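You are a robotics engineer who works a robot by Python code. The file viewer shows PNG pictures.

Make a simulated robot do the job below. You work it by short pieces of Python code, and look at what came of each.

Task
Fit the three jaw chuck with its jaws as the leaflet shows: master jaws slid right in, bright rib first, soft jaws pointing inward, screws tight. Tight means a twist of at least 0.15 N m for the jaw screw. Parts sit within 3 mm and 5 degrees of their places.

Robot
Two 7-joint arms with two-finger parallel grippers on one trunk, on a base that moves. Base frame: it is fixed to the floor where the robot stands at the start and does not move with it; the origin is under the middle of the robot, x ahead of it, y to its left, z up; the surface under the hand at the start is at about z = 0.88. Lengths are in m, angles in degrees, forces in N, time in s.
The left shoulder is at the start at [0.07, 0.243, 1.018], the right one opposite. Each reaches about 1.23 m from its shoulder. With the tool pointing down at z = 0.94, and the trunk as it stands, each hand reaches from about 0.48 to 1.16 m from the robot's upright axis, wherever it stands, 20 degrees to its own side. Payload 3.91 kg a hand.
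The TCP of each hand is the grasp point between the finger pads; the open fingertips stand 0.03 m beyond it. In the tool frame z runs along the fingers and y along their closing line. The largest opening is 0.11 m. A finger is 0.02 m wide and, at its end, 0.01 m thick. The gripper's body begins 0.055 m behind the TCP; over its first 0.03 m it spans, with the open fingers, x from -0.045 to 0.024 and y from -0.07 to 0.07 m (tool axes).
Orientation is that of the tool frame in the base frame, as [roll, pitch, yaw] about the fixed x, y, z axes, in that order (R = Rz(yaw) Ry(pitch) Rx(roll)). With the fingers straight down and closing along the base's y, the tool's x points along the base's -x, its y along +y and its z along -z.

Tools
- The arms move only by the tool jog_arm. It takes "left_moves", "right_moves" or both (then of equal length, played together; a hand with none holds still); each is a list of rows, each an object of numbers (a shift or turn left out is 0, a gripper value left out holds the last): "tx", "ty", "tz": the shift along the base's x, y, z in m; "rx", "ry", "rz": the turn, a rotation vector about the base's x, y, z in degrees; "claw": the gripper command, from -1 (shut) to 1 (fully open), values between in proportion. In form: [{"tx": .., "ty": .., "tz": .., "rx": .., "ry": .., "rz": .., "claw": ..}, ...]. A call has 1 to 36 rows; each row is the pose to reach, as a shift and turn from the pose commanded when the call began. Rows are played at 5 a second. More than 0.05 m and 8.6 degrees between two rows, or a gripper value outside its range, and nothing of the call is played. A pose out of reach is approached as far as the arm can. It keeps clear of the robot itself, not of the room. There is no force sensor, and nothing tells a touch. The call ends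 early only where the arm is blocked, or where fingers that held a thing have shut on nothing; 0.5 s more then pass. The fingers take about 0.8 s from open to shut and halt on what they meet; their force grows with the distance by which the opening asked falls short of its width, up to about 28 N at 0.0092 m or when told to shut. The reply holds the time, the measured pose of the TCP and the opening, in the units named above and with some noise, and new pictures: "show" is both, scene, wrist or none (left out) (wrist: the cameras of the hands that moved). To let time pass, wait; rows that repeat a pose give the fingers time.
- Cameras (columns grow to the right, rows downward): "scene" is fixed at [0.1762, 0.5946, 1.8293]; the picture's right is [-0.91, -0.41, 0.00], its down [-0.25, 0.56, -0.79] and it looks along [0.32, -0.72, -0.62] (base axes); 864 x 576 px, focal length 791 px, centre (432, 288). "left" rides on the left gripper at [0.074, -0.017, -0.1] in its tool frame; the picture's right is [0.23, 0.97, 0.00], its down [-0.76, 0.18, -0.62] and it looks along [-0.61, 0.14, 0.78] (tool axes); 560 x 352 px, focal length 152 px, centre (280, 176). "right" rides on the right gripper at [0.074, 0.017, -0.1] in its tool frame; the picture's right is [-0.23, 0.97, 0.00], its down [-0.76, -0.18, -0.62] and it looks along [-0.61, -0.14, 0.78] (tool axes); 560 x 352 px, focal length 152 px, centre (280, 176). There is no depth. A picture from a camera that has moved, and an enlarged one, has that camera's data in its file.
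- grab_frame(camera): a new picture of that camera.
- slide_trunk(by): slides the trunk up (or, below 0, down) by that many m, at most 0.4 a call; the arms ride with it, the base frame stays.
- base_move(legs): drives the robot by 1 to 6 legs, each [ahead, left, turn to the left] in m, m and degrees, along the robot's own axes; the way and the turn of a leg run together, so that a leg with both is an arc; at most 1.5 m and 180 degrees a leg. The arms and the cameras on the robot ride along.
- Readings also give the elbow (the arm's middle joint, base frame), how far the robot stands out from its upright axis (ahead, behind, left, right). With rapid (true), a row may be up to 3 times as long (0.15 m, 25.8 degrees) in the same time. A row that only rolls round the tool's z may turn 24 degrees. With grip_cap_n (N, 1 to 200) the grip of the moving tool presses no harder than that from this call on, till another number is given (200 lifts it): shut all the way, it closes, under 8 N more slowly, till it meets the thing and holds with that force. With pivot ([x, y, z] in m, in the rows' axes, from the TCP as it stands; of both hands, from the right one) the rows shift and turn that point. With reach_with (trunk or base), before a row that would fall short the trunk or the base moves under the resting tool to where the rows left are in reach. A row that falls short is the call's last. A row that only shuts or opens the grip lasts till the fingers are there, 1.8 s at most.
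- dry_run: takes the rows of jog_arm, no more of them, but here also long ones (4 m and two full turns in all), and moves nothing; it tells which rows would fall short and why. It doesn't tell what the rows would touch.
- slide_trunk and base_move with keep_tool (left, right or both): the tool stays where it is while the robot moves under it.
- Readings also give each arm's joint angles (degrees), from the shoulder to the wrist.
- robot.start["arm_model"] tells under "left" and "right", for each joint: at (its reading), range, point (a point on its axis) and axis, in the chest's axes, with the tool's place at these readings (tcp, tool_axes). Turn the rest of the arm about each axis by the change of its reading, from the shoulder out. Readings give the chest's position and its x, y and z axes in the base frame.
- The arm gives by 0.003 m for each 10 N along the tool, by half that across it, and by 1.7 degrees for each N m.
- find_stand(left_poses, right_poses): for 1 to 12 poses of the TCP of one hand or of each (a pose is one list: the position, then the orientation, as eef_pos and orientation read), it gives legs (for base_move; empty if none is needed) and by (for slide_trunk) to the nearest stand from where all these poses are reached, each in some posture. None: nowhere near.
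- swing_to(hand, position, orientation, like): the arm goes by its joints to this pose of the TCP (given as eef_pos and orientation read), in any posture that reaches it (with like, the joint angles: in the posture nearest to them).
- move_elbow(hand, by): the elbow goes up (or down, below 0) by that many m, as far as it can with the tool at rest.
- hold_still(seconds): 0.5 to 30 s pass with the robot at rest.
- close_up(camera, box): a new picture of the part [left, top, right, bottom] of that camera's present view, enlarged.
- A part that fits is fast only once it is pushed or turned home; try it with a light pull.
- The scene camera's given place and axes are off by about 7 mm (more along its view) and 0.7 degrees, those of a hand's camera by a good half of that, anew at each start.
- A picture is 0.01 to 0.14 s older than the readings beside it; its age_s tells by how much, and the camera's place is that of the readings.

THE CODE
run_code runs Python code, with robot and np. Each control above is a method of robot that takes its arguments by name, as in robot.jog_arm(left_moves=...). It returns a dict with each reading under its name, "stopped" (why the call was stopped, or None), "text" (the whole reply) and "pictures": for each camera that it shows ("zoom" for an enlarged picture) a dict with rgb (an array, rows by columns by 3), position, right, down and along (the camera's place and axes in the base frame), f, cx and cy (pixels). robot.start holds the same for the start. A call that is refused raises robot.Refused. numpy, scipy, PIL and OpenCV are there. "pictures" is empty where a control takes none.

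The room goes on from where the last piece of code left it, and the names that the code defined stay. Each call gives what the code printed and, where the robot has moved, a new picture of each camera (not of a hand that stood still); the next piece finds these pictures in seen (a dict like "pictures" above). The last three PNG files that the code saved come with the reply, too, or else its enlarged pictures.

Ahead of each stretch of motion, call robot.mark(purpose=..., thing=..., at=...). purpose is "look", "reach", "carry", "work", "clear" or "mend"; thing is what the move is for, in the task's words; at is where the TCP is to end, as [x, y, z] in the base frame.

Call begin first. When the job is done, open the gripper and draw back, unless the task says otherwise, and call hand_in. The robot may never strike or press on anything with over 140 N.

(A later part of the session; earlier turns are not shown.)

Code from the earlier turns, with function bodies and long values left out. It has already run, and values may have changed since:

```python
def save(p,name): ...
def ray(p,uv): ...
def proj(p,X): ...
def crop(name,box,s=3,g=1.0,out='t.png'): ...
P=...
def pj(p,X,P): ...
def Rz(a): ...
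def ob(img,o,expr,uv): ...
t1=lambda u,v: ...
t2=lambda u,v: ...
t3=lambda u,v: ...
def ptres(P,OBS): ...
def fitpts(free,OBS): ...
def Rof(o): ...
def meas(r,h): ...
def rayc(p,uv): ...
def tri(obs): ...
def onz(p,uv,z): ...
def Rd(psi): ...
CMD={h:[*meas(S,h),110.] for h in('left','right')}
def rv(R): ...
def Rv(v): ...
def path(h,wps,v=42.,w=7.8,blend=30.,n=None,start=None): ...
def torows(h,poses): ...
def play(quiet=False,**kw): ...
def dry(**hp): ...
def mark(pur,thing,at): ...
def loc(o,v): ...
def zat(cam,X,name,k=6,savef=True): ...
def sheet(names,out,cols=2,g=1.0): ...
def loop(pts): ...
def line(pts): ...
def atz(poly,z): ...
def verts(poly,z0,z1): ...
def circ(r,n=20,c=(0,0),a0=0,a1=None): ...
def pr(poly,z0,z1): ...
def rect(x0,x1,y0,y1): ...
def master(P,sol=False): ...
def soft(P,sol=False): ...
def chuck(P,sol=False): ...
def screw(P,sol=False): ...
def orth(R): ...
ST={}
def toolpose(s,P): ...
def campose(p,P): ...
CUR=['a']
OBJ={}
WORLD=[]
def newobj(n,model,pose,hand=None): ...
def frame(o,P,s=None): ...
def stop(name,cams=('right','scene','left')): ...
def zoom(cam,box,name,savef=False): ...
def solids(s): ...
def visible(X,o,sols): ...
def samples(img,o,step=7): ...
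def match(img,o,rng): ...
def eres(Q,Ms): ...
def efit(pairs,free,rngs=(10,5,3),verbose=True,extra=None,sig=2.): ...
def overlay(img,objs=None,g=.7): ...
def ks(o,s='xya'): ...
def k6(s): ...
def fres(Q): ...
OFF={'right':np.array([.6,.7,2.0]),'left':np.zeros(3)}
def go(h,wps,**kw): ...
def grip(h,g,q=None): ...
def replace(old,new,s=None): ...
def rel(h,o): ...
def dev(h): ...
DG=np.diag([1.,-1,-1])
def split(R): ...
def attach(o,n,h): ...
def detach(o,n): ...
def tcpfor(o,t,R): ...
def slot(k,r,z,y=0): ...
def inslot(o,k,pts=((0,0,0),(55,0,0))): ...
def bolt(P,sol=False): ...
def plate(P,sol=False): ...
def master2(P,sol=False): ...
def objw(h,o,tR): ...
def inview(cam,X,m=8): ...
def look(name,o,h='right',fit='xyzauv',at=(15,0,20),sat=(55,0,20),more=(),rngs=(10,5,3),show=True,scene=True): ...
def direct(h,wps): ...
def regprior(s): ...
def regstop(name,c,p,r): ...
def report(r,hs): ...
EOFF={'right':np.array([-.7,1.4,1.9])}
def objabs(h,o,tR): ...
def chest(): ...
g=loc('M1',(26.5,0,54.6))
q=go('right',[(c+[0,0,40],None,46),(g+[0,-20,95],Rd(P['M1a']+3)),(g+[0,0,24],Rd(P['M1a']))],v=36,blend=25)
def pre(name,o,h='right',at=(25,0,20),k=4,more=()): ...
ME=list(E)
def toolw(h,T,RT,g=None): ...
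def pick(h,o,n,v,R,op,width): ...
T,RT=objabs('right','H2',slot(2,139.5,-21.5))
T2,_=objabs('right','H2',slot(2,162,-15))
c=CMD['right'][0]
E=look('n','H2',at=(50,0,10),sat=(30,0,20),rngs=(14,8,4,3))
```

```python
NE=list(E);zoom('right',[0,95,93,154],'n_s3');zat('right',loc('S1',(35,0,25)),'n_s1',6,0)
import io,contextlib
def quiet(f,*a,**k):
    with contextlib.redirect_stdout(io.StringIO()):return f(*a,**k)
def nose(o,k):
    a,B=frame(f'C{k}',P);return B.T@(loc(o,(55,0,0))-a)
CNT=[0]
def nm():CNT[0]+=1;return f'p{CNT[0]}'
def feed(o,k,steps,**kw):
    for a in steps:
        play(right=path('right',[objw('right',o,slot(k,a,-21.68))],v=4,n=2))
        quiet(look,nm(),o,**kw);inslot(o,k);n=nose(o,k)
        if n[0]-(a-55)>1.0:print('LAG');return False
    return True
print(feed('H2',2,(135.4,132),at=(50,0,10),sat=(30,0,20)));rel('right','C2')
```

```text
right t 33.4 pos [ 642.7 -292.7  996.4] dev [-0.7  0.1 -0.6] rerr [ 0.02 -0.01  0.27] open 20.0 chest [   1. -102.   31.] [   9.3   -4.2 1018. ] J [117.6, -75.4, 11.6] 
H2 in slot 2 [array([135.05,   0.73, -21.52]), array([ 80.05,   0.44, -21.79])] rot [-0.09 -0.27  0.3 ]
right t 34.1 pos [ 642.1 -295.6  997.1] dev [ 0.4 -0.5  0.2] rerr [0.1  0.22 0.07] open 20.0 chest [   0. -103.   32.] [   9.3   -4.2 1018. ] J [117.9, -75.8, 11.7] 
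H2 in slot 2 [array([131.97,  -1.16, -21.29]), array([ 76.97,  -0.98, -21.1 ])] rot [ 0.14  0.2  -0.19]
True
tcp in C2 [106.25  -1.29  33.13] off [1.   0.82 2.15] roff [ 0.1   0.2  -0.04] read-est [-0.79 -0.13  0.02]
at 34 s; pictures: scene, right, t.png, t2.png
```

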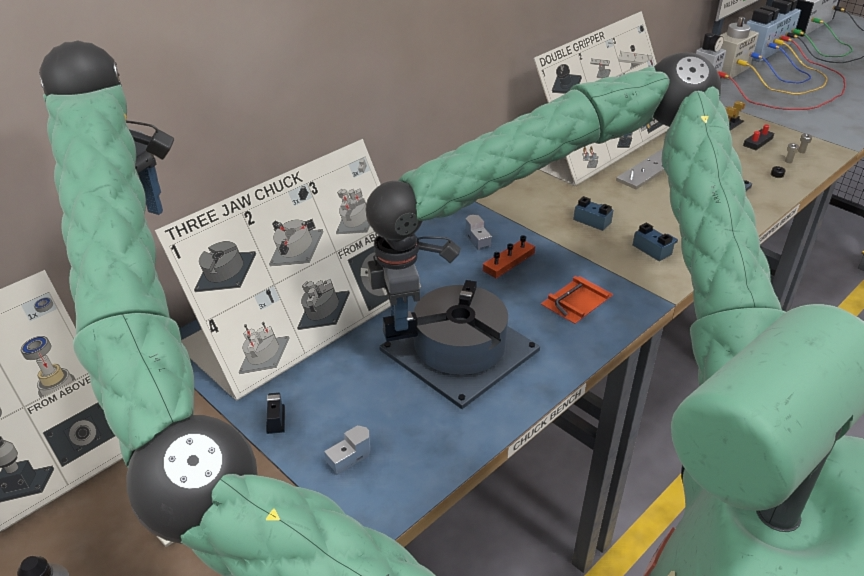

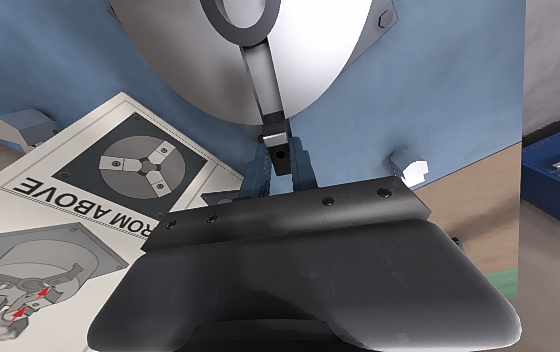

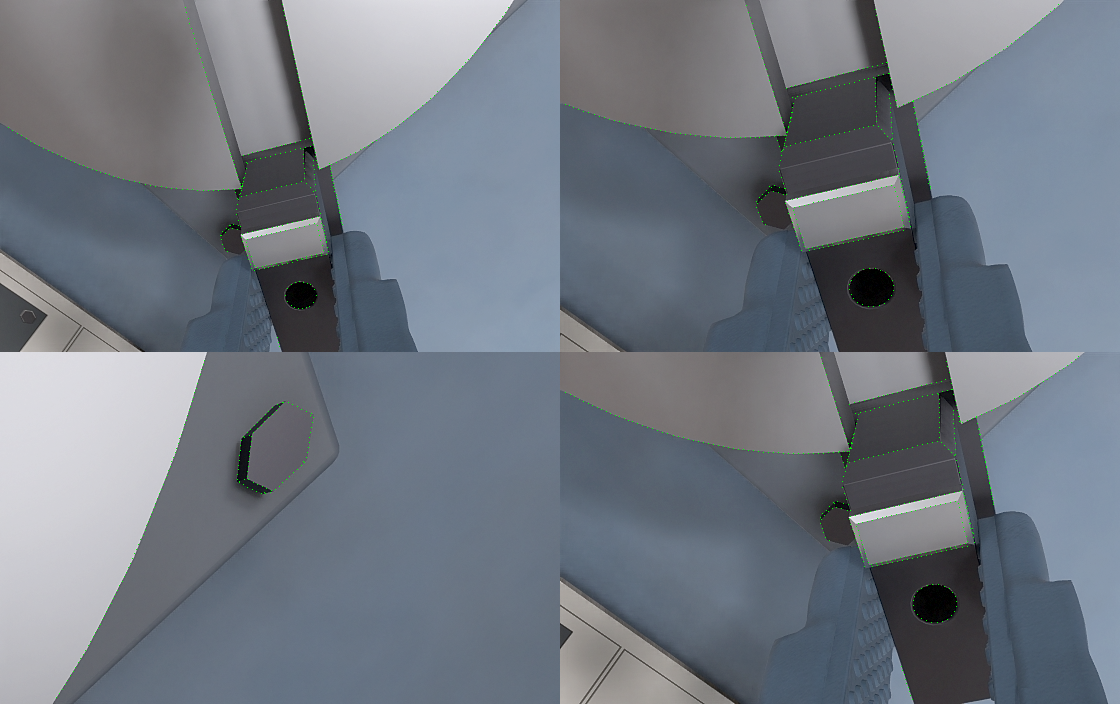

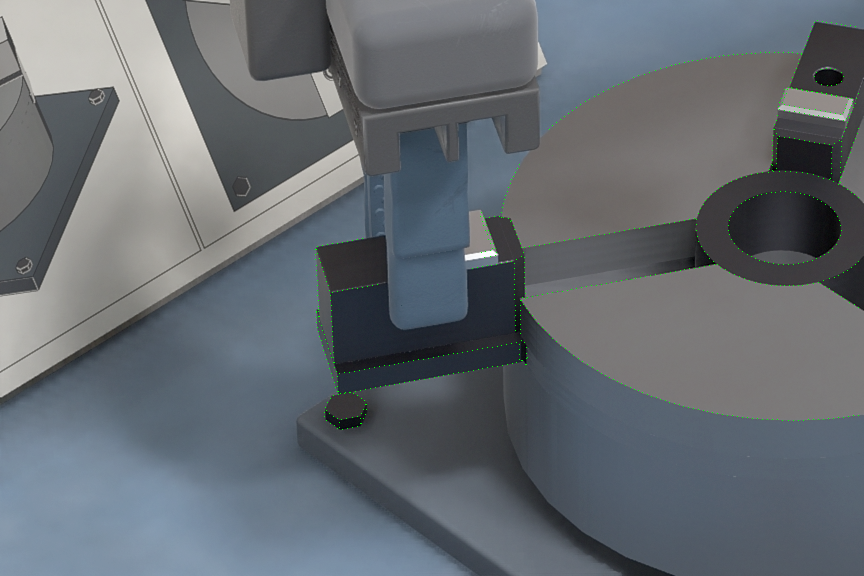

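```python
def shift(h,d,g=None):return (CMD[h][0]+np.array(d,float),CMD[h][1],CMD[h][2] if g is None else g)
def step(o,k,d,n=2,**kw):
    B=frame(f'C{k}',P)[1];n0=nose(o,k)
    play(right=path('right',[shift('right',B@np.array(d,float))],v=8,n=n))
    quiet(look,nm(),o,**kw);inslot(o,k);e=nose(o,k)-n0-d;print('  miss',e.round(2));return e
KW=dict(at=(50,0,10),sat=(30,0,20))
e=step('H2',2,(-1.0,.7,-1.2),**KW)
```

```text
right t 35.3 pos [ 640.2 -295.   995.8] dev [-0.3  0.2  0.1] rerr [0.12 0.36 0.07] open 20.0 chest [   0. -101.   31.] [   9.1   -4.2 1018. ] J [117.9, -75.8, 11.9] 
H2 in slot 2 [array([131.28,   0.16, -22.31]), array([ 76.28,   0.3 , -22.04])] rot [ 0.12  0.28 -0.14]
  miss [0.32 0.58 0.26]
at 35 s; pictures: scene, t.png, t2.png
```

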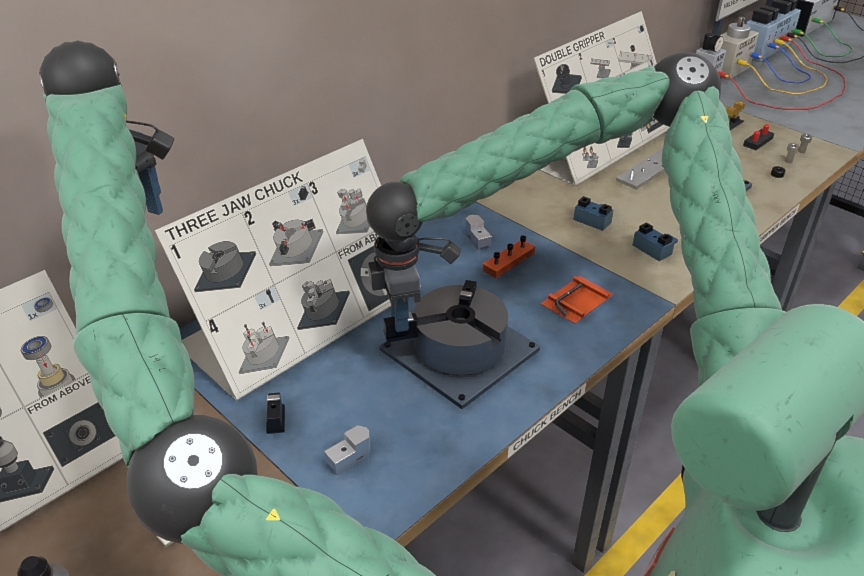

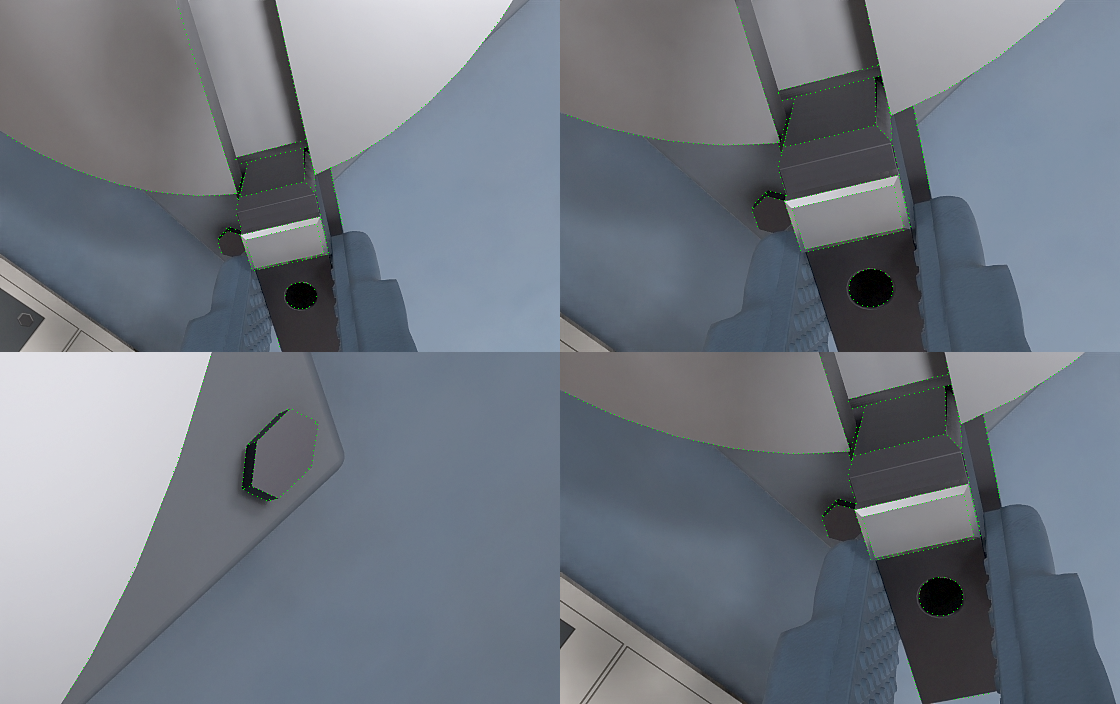

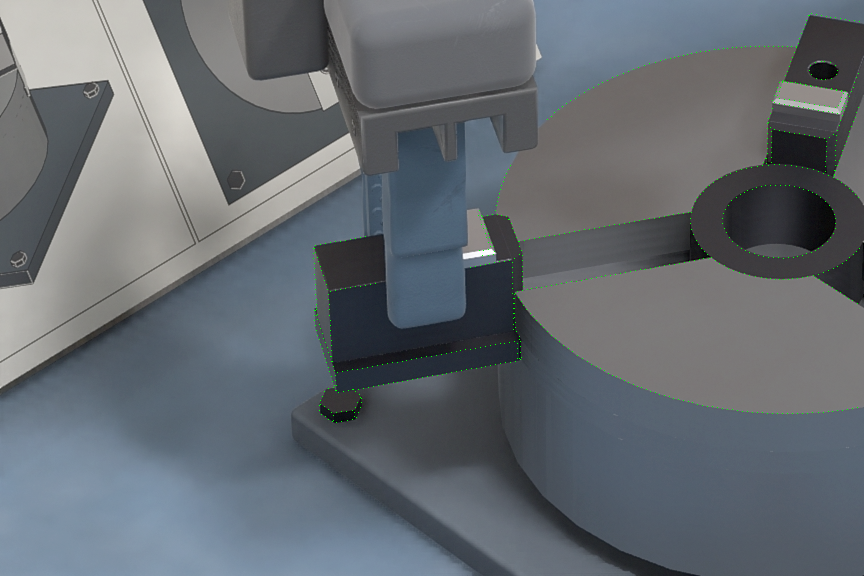

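```python
mark('work','master jaw',tcpfor('H2',*slot(2,80,-21.7))[0])
for d in[(-3,0,-.1),(-4,0,0),(-5,0,0.1)]:
    e=step('H2',2,d,**KW)
    if e[0]>1.0:break
```

```text
right t 35.9 pos [ 638.  -296.7  996.4] dev [-0.1  0.4  0.8] rerr [0.04 0.29 0.07] open 20.0 chest [   1. -100.   32.] [   9.1   -4.3 1018. ] J [117.7, -75.9, 11.9] 
H2 in slot 2 [array([128.55,   0.09, -22.29]), array([ 73.56,   0.28, -22.12])] rot [ 0.08  0.17 -0.19]
  miss [ 0.27 -0.02  0.02]
right t 36.6 pos [ 635.6 -299.3  995.5] dev [ 0.6  0.3 -0.1] rerr [0.1  0.22 0.07] open 20.0 chest [  1. -98.  32.] [   8.9   -4.2 1018.1] J [117.5, -76.0, 11.9] 
H2 in slot 2 [array([124.45,  -0.19, -22.23]), array([ 69.45,  -0.01, -22.01])] rot [ 0.05  0.23 -0.19]
  miss [-0.11 -0.28  0.11]
right t 37.3 pos [ 632.3 -302.2  996.9] dev [1.1 0.5 1.2] rerr [0.1  0.22 0.07] open 20.0 chest [  1. -97.  31.] [   9.    -3.1 1016.6] J [117.4, -76.2, 11.9] 
H2 in slot 2 [array([119.94,   0.15, -22.32]), array([ 64.94,   0.36, -22.16])] rot [ 0.03  0.17 -0.21]
  miss [ 0.49  0.36 -0.25]
at 37 s; pictures: scene, right, t.png, t2.png
```

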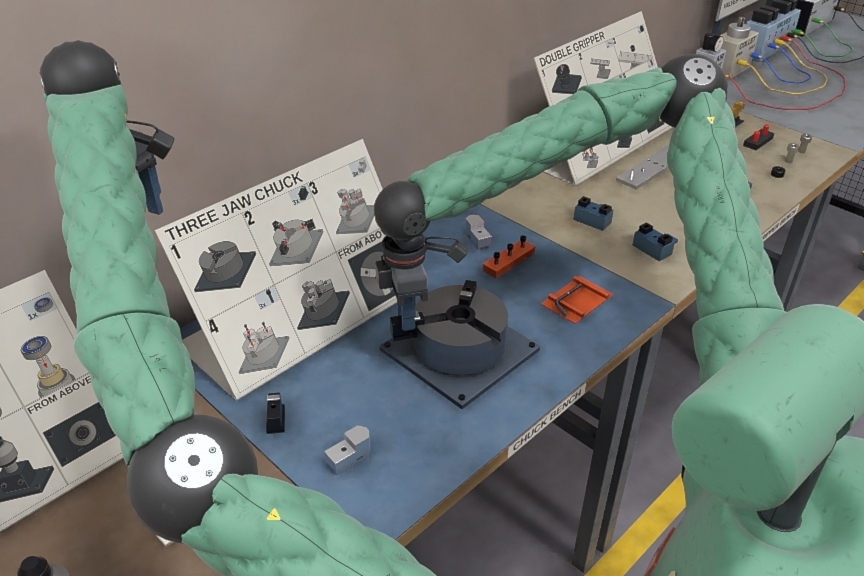

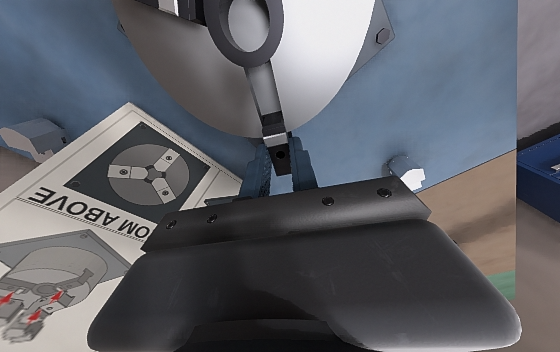

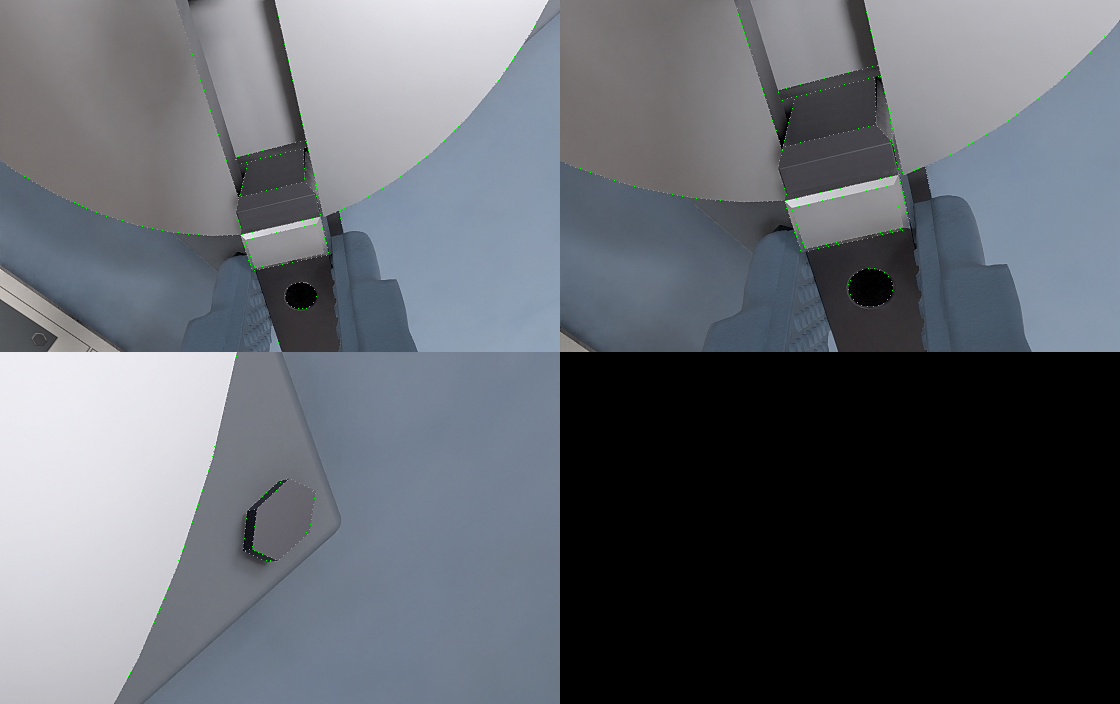

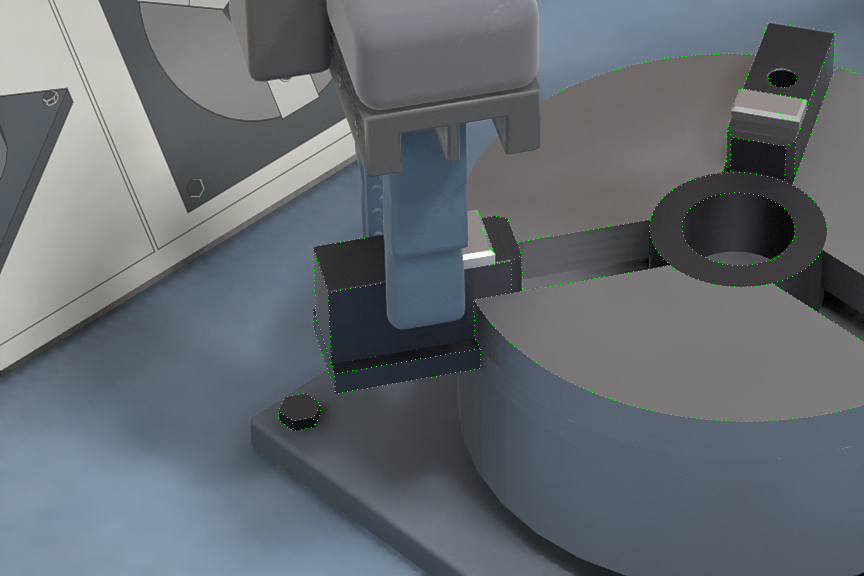

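```python
e=step('H2',2,(-9,-.2,.8),n=3,**KW);assert e[0]<1
e=step('H2',2,(23.2-nose('H2',2)[0],0,0),n=7,**KW);assert nose('H2',2)[0]<25.5
e=step('H2',2,(3.0,0,0),**KW);rel('right','C2')
```

```text
right t 38.2 pos [ 624. -308.  996.] dev [-0.3  0.5 -0.5] rerr [0.1  0.22 0.07] open 20.0 chest [  1. -98.  34.] [   9.1   -3.3 1016.5] J [117.1, -76.6, 11.9] 
H2 in slot 2 [array([109.95,   0.2 , -22.17]), array([ 54.95,   0.38, -22.  ])] rot [ 0.01  0.18 -0.18]
  miss [-0.99  0.22 -0.64]
right t 40.1 pos [ 601.  -327.7  996.1] dev [ 1.4  0.8 -0.4] rerr [ 0.21 -0.08  0.07] open 20.0 chest [   2. -102.   32.] [  10.1   -2.5 1016.2] J [115.8, -78.7, 12.0] 
H2 in slot 2 [array([ 79.99,   0.26, -21.92]), array([ 24.99,   0.43, -22.02])] rot [ 0.03 -0.11 -0.17]
  miss [ 1.79  0.05 -0.02]
right t 40.9 pos [ 601.3 -327.5  996.1] dev [-0.6 -0.9 -0.4] rerr [-0.04  0.23  0.07] open 20.0 chest [ -3. -96.  37.] [   9.7   -4.4 1015.9] J [116.0, -78.7, 12.0] 
H2 in slot 2 [array([ 80.03,   0.21, -22.01]), array([ 25.04,   0.45, -21.93])] rot [ 0.06  0.08 -0.25]
  miss [-2.96  0.02  0.09]
tcp in C2 [54.21  0.22 32.36] off [-0.65  0.79  1.78] roff [ 0.06  0.08 -0.  ] read-est [-0.19 -0.45 -0.21]
at 41 s; pictures: scene, right, t.png, t2.png
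```

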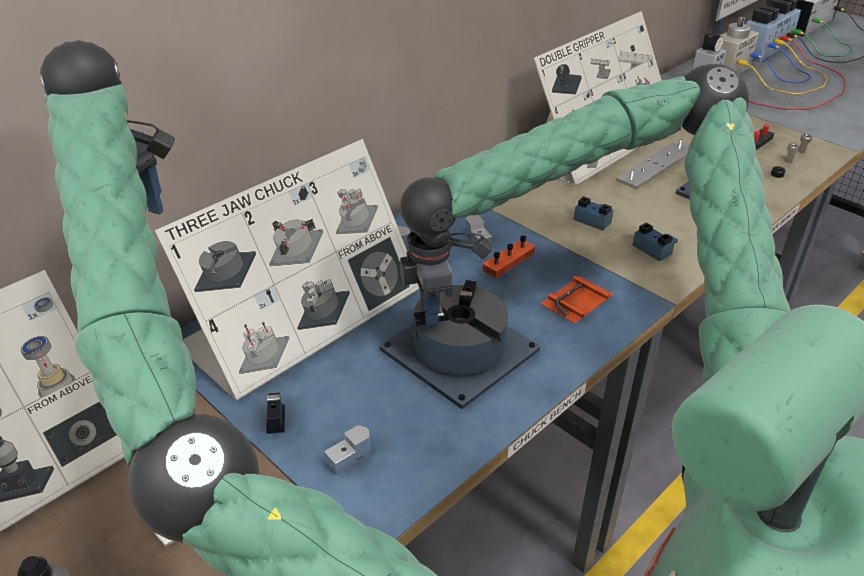

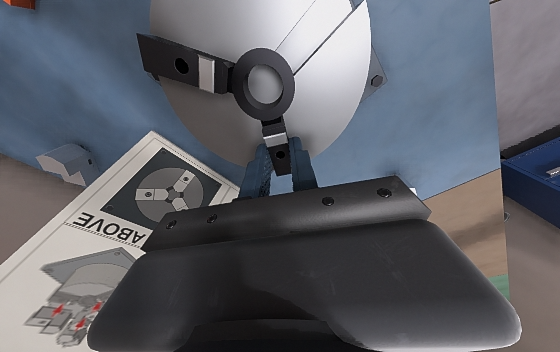

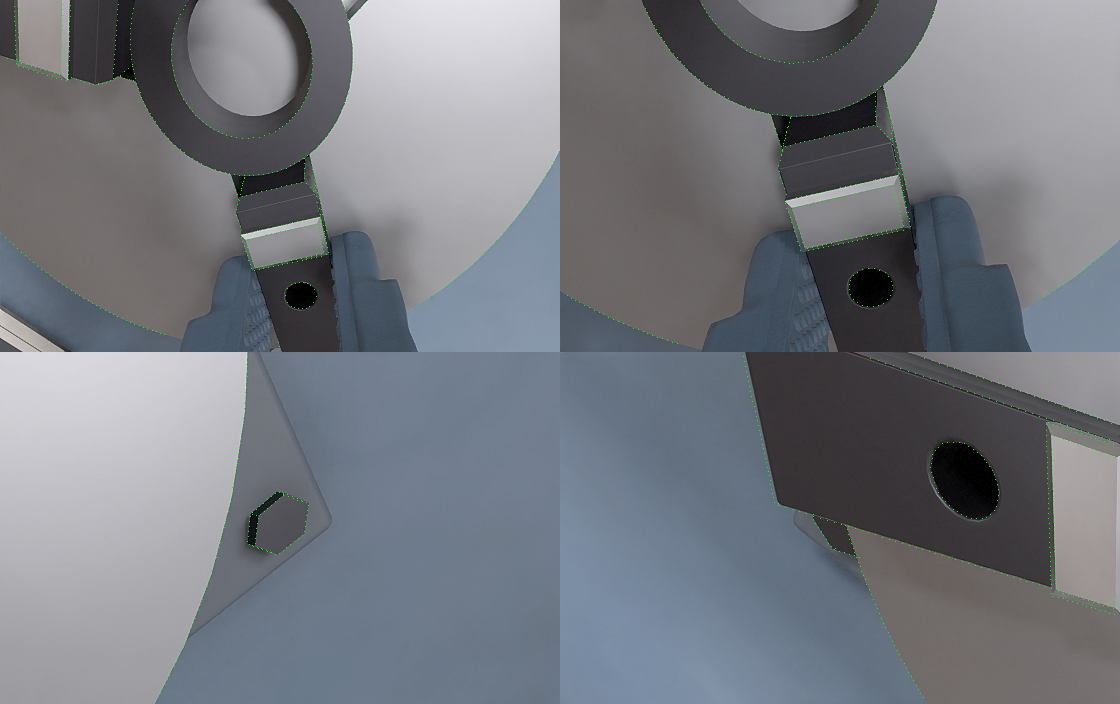

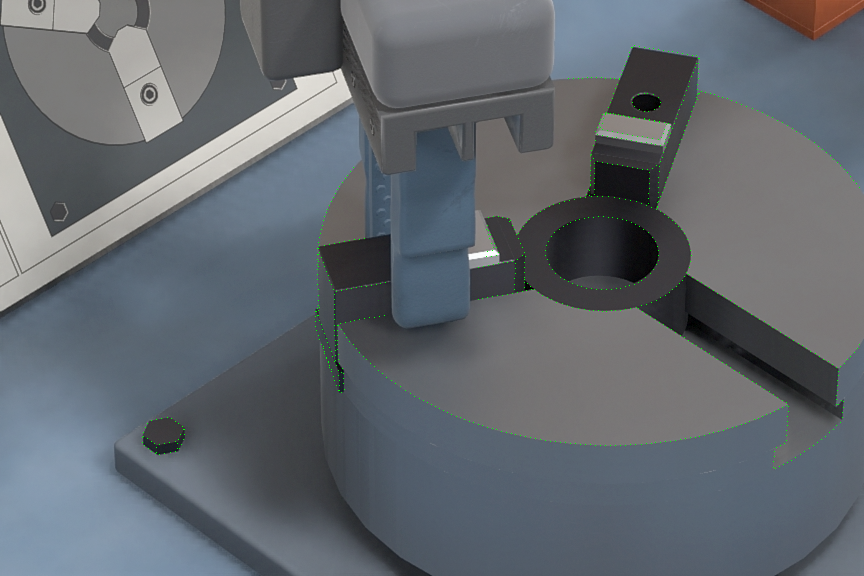

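```python
s=CUR[0];zat('right',loc('J1',(30,0,34)),'q_j1',4,0);zoom('right',[20,135,113,194],'q_s3');zoom('right',[250,0,390,88],'q_c');QS=s
detach('H2','J2')
mark('clear','master jaw',CMD['right'][0]+[0,0,35])
r=play(right=grip('right',44,[shift('right',frame('C2',P)[1]@[-1.3,0,0])]))
c=CMD['right'][0]+OFF['right'];g=loc('M2',(26.5,0,54.6));mark('reach','master jaw',g)
q=go('right',[(c+[0,0,40],None,46),(g+[-10,-15,85],Rd(P['M2a']-8)),(g+[0,0,24],Rd(P['M2a']))],v=36,blend=25);dry(right=q)
r=play(right=q)
E=pre('r','M2',more=[('c',(40,-40,1)),('S1',(30,0,42))]);RE=list(E)
```

```text
right t 41.6 pos [ 600.6 -327.   994.9] dev [-0.3  0.5 -1.6] rerr [0.02 0.15 0.17] open 43.8 chest [  2. -96.  34.] [   9.7   -4.  1015.9] J [116.0, -78.7, 11.9] 
15 every row is in reach
right t 45.1 pos [762.7 -89.2 957.5] dev [-0.4  1.4 -1.2] rerr [-0.1   0.17 -0.05] open 46.9 chest [   1. -113.   16.] [  11.    -1.4 1016.2] J [110.5, -81.3, -58.6] 
rright_0=2.03±0.13, rright_1=-0.31±0.19, rright_2=-0.68±0.40, rright_3=-0.03±0.09, rright_4=-0.11±0.09, rright_5=0.01±0.09, M2x=749.20±0.08, M2y=-68.01±0.08, M2a=-58.46±0.13
[('r_m', 'M2', 258, 0.15), ('r_s', 'M2', 267, 0.16)]
moved [-0.01  0.03 -0.01]
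tcp in M2 [27.31  1.14 77.9 ] off [1.18 1.13 1.3 ] roff [-0.06  0.2  -0.06] read-est [-1.76  1.49 -0.5 ]
at 45 s; pictures: scene, right, t.png
```

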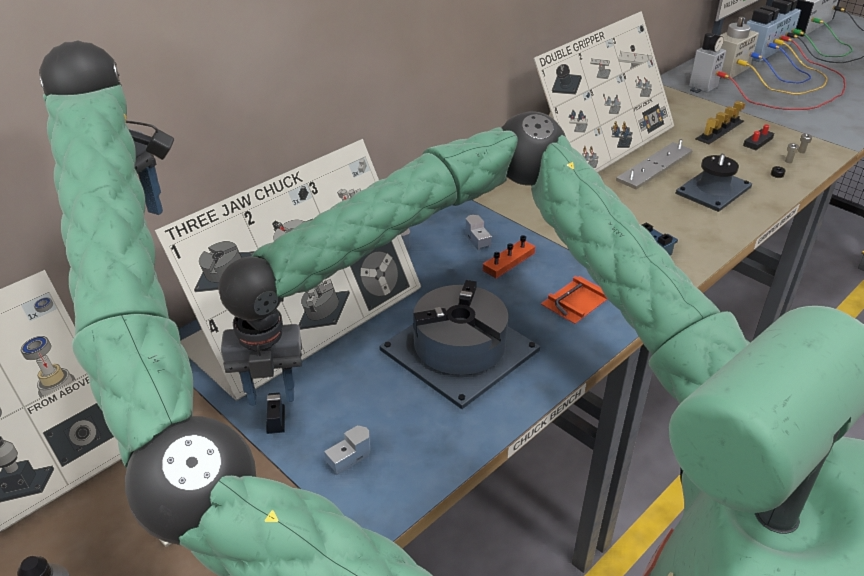

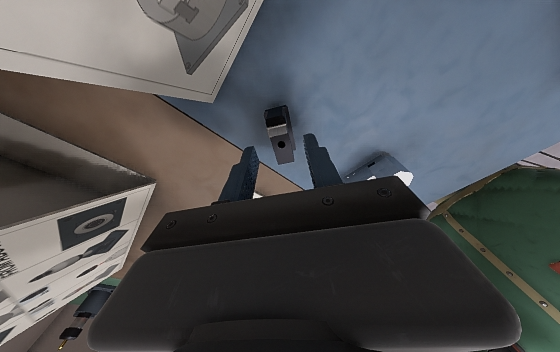

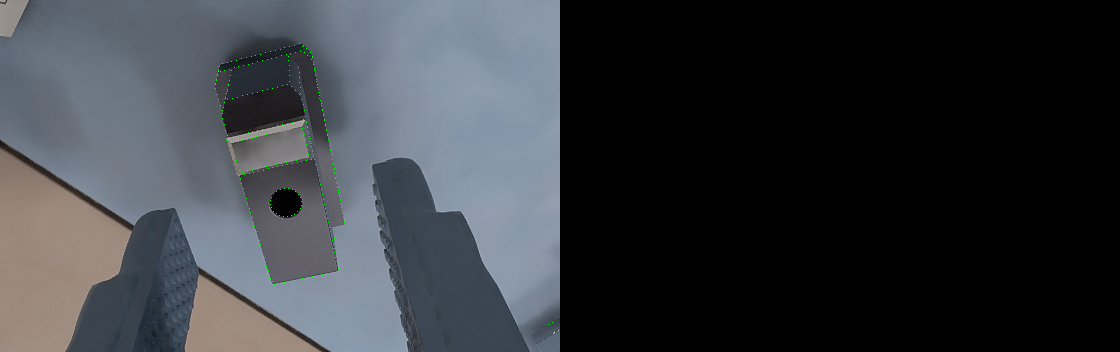

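```python
pick('right','M2','H3',(26.5,0,54.4),Rd(P['M2a']),40,20)
EOFF['right']=np.array([.2,1.2,1.7])
T,RT=objabs('right','H3',slot(0,138.5,-21.2));T2,_=objabs('right','H3',slot(0,165,-15));c=CMD['right'][0]
mark('carry','master jaw',tcpfor('H3',*slot(0,80,-21.7))[0])
q=path('right',[(c+[-15,-5,72],),((490,-215,1006),Rd(328)),(T2,RT),(T,RT)],v=34,blend=35);dry(right=q)
r=play(right=q)
E=look('s','H3',rngs=(14,8,4,3),**KW);inslot('H3',0);rel('right','C0');SE=list(E)
```

```text
right t 46.1 pos [760.3 -89.3 934.3] dev [-1.4  1.2 -0.9] rerr [-0.01  0.11 -0.09] open 41.0 chest [   0. -114.   18.] [  11.1   -1.6 1016.3] J [109.2, -79.3, -57.9] 
right t 46.9 pos [760.8 -89.5 934.8] dev [-0.9  1.  -0.4] rerr [ 0.07  0.16 -0.09] open 19.8 chest [   0. -113.   19.] [  11.    -1.7 1016.2] J [109.3, -79.3, -58.0] 
17 every row is in reach
right t 50.8 pos [ 454.3 -321.2  997.1] dev [-0.2  0.  -0.3] rerr [-0.09  0.04 -0.01] open 19.8 chest [ -2. -90.  38.] [   9.4   -4.1 1017.4] J [113.9, -94.0, -94.0] 
sright_0=2.59±0.07, sright_1=1.34±0.08, sright_2=-0.64±0.15, sright_3=0.04±0.05, sright_4=-0.08±0.05, sright_5=-0.07±0.03, H3x=-26.98±0.09, H3y=-0.02±0.12, H3z=54.97±0.22, H3a=-0.15±0.14, H3u=-0.12±0.13, H3v=-0.26±0.14
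[('s_m', 'H3', 163, 0.22), ('s_m', 'c', 120, 0.17), ('s_m', 'C0', 54, 0.08), ('s_n', 'H3', 236, 0.27), ('s_n', 'c', 85, 0.3), ('s_b0', 'C0', 46, 0.14), ('s_b0', 'c', 55, 0.3), ('s_b1', 'C0', 38, 0.14), ('s_b1', 'c', 84, 0.21), ('s_s', 'H3', 145, 0.38)]
H3 in slot 0 [array([139.73,  -0.44, -22.56]), array([ 84.73,  -0.22, -22.39])] rot [ 0.18  0.17 -0.23]
tcp in C0 [112.66  -0.43  32.37] off [-0.26  1.84  0.87] roff [-0.02  0.1  -0.08] read-est [-0.18 -0.63  0.78]
at 51 s; pictures: scene, right, t.png, t2.png
```

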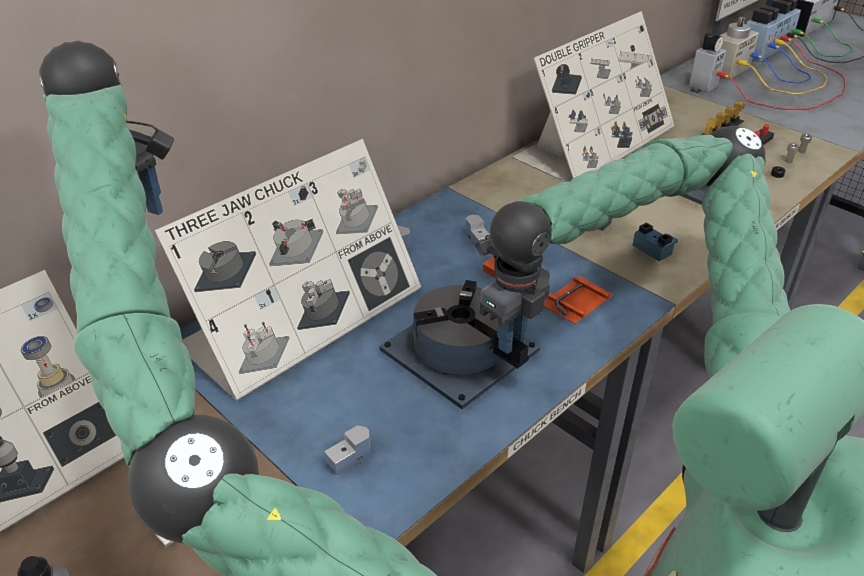

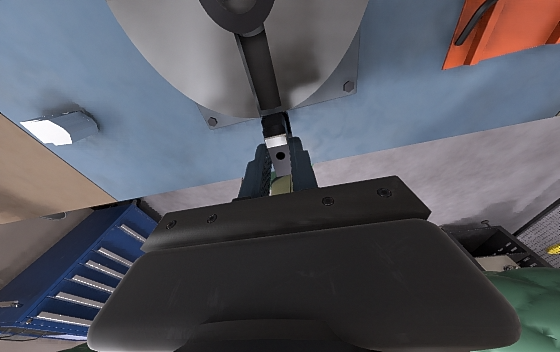

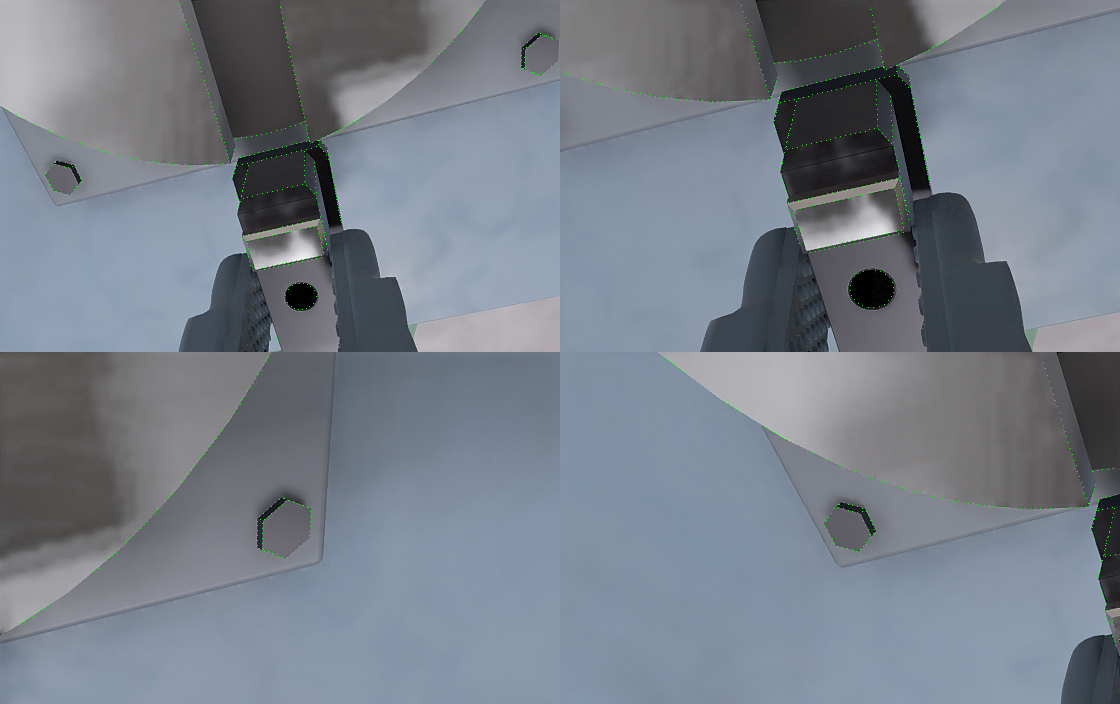

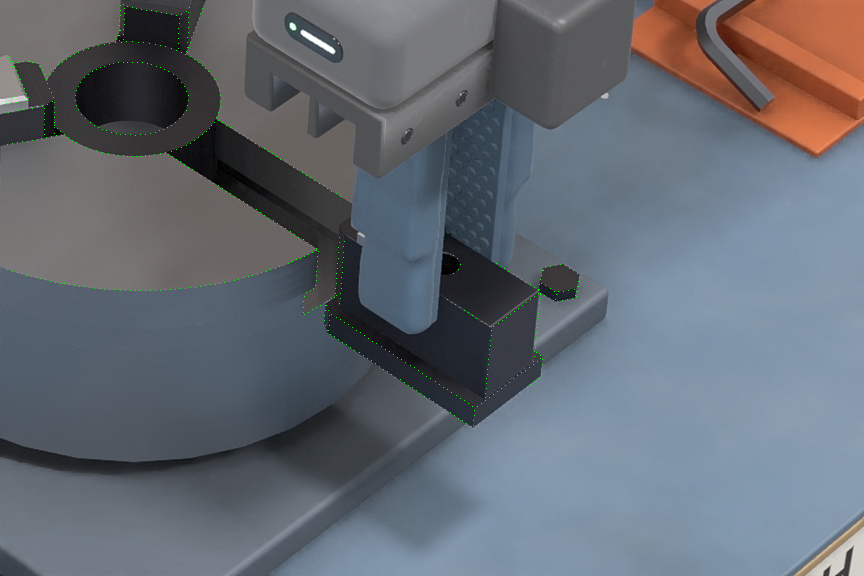

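```python
zoom('right',[430,0,550,75],'s_key2');zat('right',loc('S1',(35,0,25)),'s_s1',5,0)
B=frame('C0',P)[1];mark('work','master jaw',tcpfor('H3',*slot(0,80,-21.7))[0])
r=play(right=[shift('right',B@d) for d in np.array([(-1.5,.1,.9),(-4.5,.2,1.1),(-7,.2,1.1)])])
quiet(look,nm(),'H3',**KW);inslot('H3',0);n=nose('H3',0);assert n[0]<78.6
e=step('H3',0,(76.6-n[0],-.5*n[1],-22.35-n[2]),**KW);n=nose('H3',0);assert n[2]<-21.75
for d in[(-3.5,0,-.1),(-6,0,0)]:
    e=step('H3',0,d,**KW)
    if e[0]>1.0:break
```

```text
right t 51.7 pos [ 461.6 -323.5  997.6] dev [ 0.6  0.4 -0.9] rerr [-0.06  0.13 -0.01] open 19.8 chest [  0. -90.  40.] [   9.4   -4.4 1017.4] J [113.7, -94.0, -94.6] 
H3 in slot 0 [array([132.47,  -0.56, -20.91]), array([ 77.47,  -0.28, -20.85])] rot [ 0.19  0.06 -0.29]
right t 52.5 pos [ 461.7 -323.6  997.5] dev [-0.1  0.7  0.5] rerr [-0.09  0.04 -0.01] open 19.8 chest [  0. -90.  39.] [   9.4   -4.2 1017.4] J [113.5, -93.9, -94.6] 
H3 in slot 0 [array([132.18,  -0.91, -22.07]), array([ 77.19,  -0.61, -21.93])] rot [ 0.2   0.14 -0.31]
  miss [ 0.59 -0.47  0.42]
right t 53.1 pos [ 462.7 -323.8  996.2] dev [-2.3  1.8 -0.7] rerr [0.01 0.32 0.19] open 19.8 chest [ -1. -80.  35.] [   8.8   -4.3 1016.9] J [113.7, -93.9, -95.1] 
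H3 in slot 0 [array([131.32,  -0.75, -21.7 ]), array([ 76.32,  -0.54, -21.9 ])] rot [ 0.21 -0.21 -0.22]
  miss [2.64 0.07 0.13]
at 53 s; pictures: scene, right, t.png, t2.png
```

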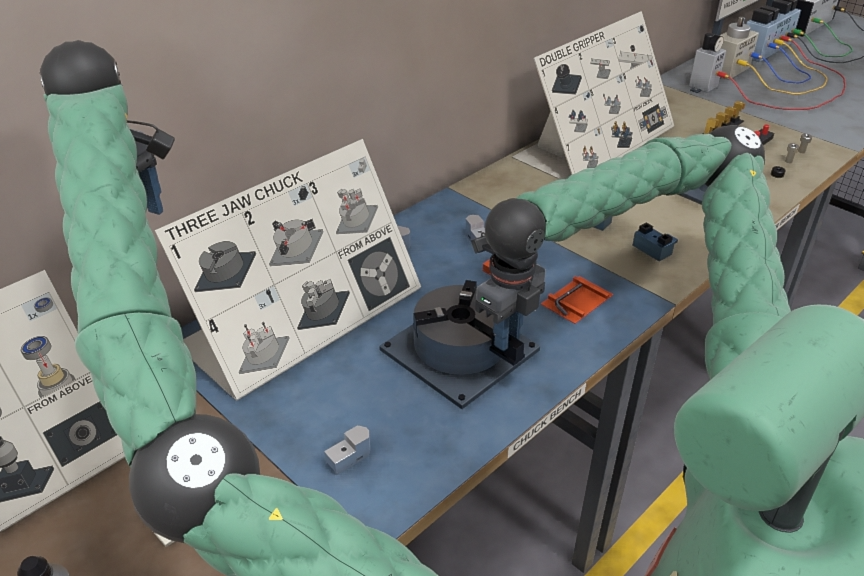

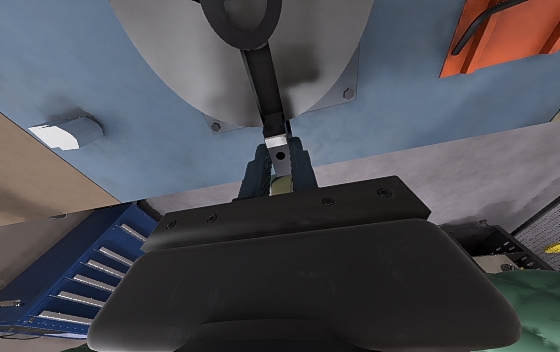

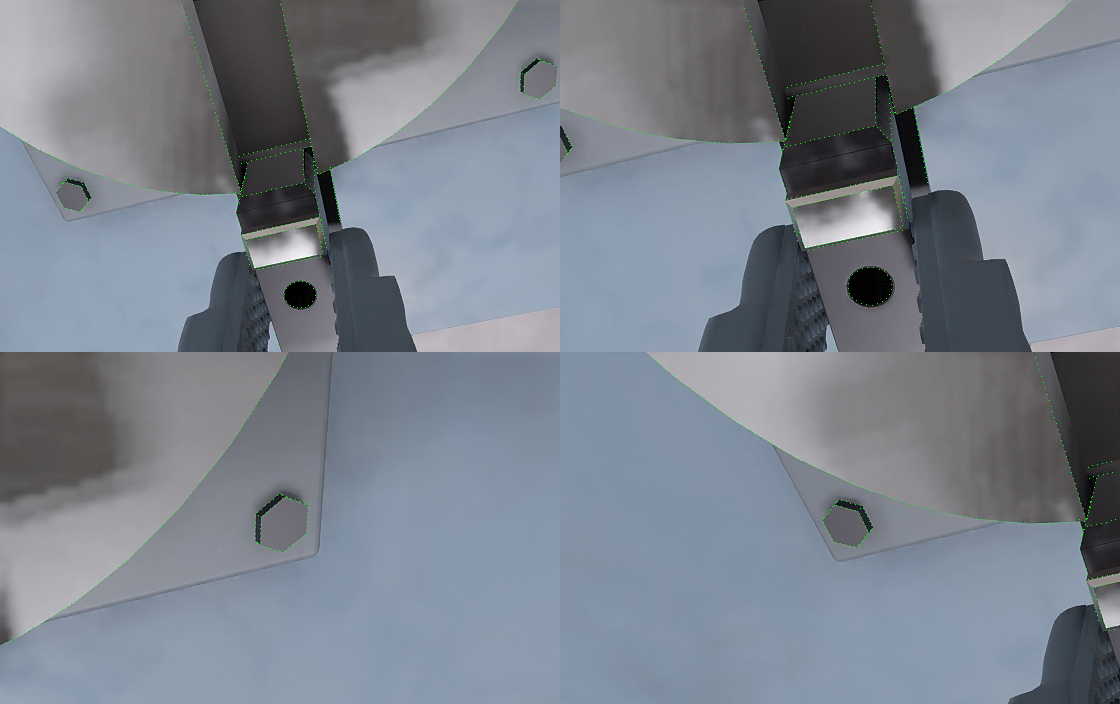

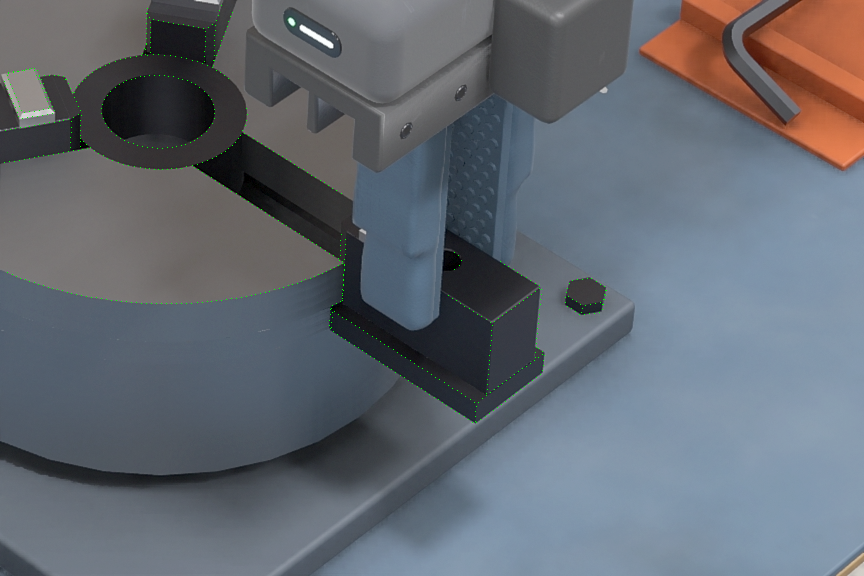

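```python
e=step('H3',0,(2.9,.55,0),**KW);n=nose('H3',0);assert abs(n[1])<.35 and n[2]<-21.6
for d in[(-3.5,0,0),(-6,0,0)]:
    e=step('H3',0,d,**KW)
    if e[0]>1.0:break
```

```text
right t 54.0 pos [ 463.1 -324.8  996.6] dev [ 1.   0.3 -0.3] rerr [ 0.13  0.06 -0.01] open 19.8 chest [  1. -90.  39.] [   9.7   -4.9 1018.3] J [113.3, -94.3, -94.7] 
H3 in slot 0 [array([130.69,  -0.3 , -22.01]), array([ 75.69,   0.02, -21.88])] rot [ 0.05  0.14 -0.33]
  miss [-3.54  0.    0.02]
right t 54.6 pos [ 464.5 -325.5  997. ] dev [-0.9  0.8  0.1] rerr [ 0.04  0.09 -0.01] open 19.8 chest [  0. -89.  38.] [   9.5   -4.8 1018.2] J [113.2, -94.3, -95.0] 
H3 in slot 0 [array([127.9 ,  -0.13, -22.04]), array([ 72.9 ,   0.17, -21.96])] rot [ 0.16  0.08 -0.31]
  miss [ 0.72  0.15 -0.08]
right t 55.4 pos [ 472.4 -327.9  996.7] dev [ 1.4  0.6 -0.2] rerr [0.26 0.12 0.09] open 19.8 chest [  1. -90.  36.] [   9.7   -4.6 1018.2] J [112.9, -94.3, -95.9] 
H3 in slot 0 [array([121.36,   0.22, -22.02]), array([ 66.36,   0.42, -22.  ])] rot [-0.    0.02 -0.21]
  miss [-0.54  0.25 -0.04]
at 55 s; pictures: scene, right, t.png, t2.png
```

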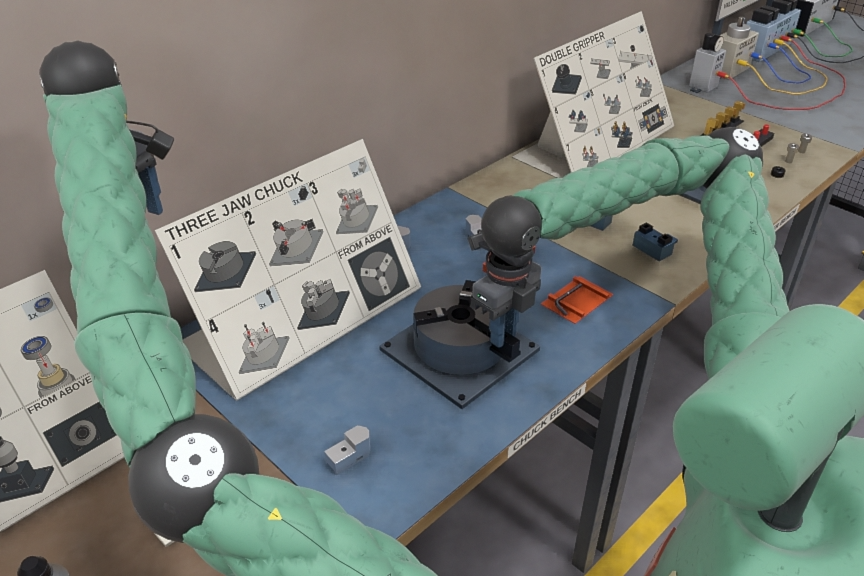

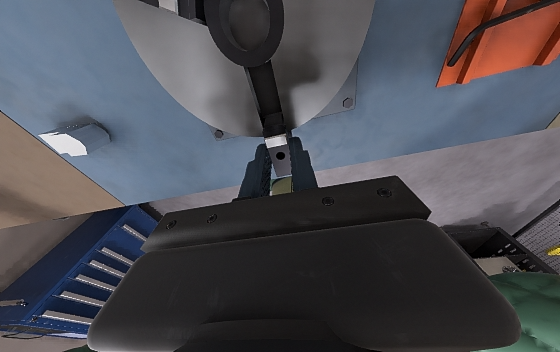

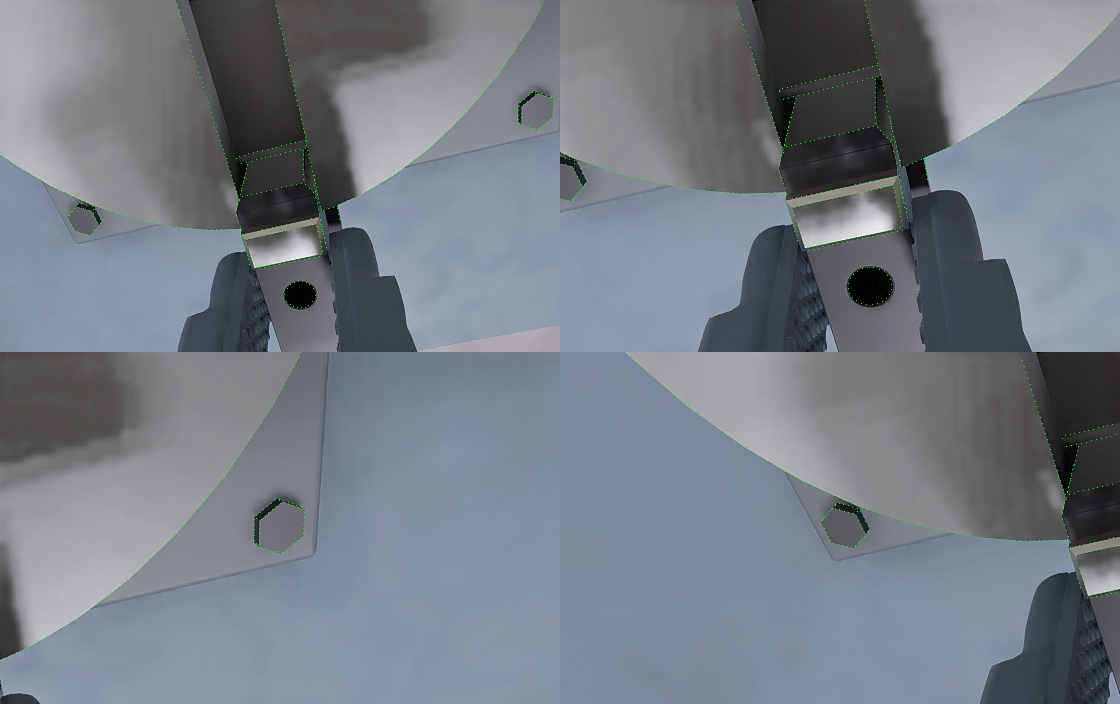

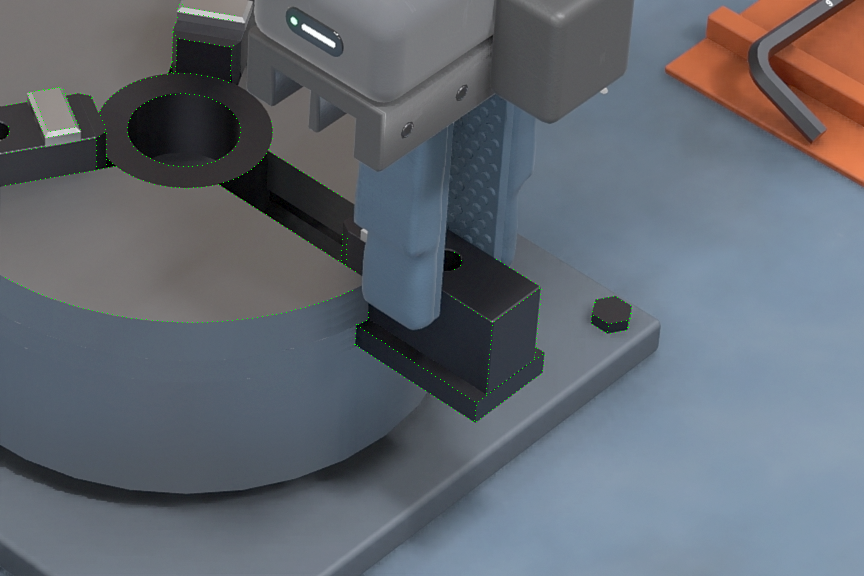

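```python
e=step('H3',0,(-9,-.3,.3),n=3,**KW);assert e[0]<1
e=step('H3',0,(23.2-nose('H3',0)[0],0,0),n=7,**KW);assert nose('H3',0)[0]<25.5
e=step('H3',0,(3.0,0,0),**KW);rel('right','C0')
US=CUR[0];zat('right',loc('J1',(30,0,34)),'u_j1',4,0);zat('right',loc('J2',(30,0,34)),'u_j2',4,0);zat('right',(425,-560,890),'u_key',4,0)
sheet([overlay(i) for i in('u_j1','u_j2','u_key','s_key2','q_s3','n_s3')],'t3.png')
```

```text
right t 56.3 pos [ 479.1 -331.3  996.2] dev [-0.4  0.1 -1. ] rerr [ 0.04  0.09 -0.01] open 19.8 chest [  0. -90.  38.] [   9.6   -4.8 1018.2] J [112.5, -94.3, -96.5] 
H3 in slot 0 [array([112.82,   0.09, -21.95]), array([ 57.83,   0.41, -21.88])] rot [ 0.2   0.07 -0.34]
  miss [ 0.47  0.29 -0.19]
right t 58.0 pos [ 510.1 -343.1  997.5] dev [-1.7  0.7  0.3] rerr [0.01 0.32 0.09] open 19.8 chest [ -1. -85.  36.] [   8.4   -3.1 1017.9] J [111.2, -94.0, -99.8] 
H3 in slot 0 [array([ 79.93,   0.17, -21.69]), array([ 24.93,   0.45, -21.84])] rot [ 0.28 -0.16 -0.29]
  miss [1.73 0.04 0.05]
right t 58.6 pos [ 509.9 -343.   997.3] dev [ 0.9 -0.2  0.1] rerr [0.16 0.15 0.09] open 19.8 chest [  1. -92.  39.] [  10.    -4.3 1018.1] J [111.1, -93.9, -99.6] 
H3 in slot 0 [array([ 79.92,   0.11, -22.02]), array([ 24.92,   0.43, -21.93])] rot [ 0.19  0.09 -0.33]
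  miss [-3.01 -0.02 -0.09]
tcp in C0 [52.72  0.26 33.04] off [0.96 1.26 1.74] roff [ 0.13  0.18 -0.06] read-est [-0.3  -0.3   0.32]
at 59 s; pictures: scene, right, t.png, t2.png, t3.png
```

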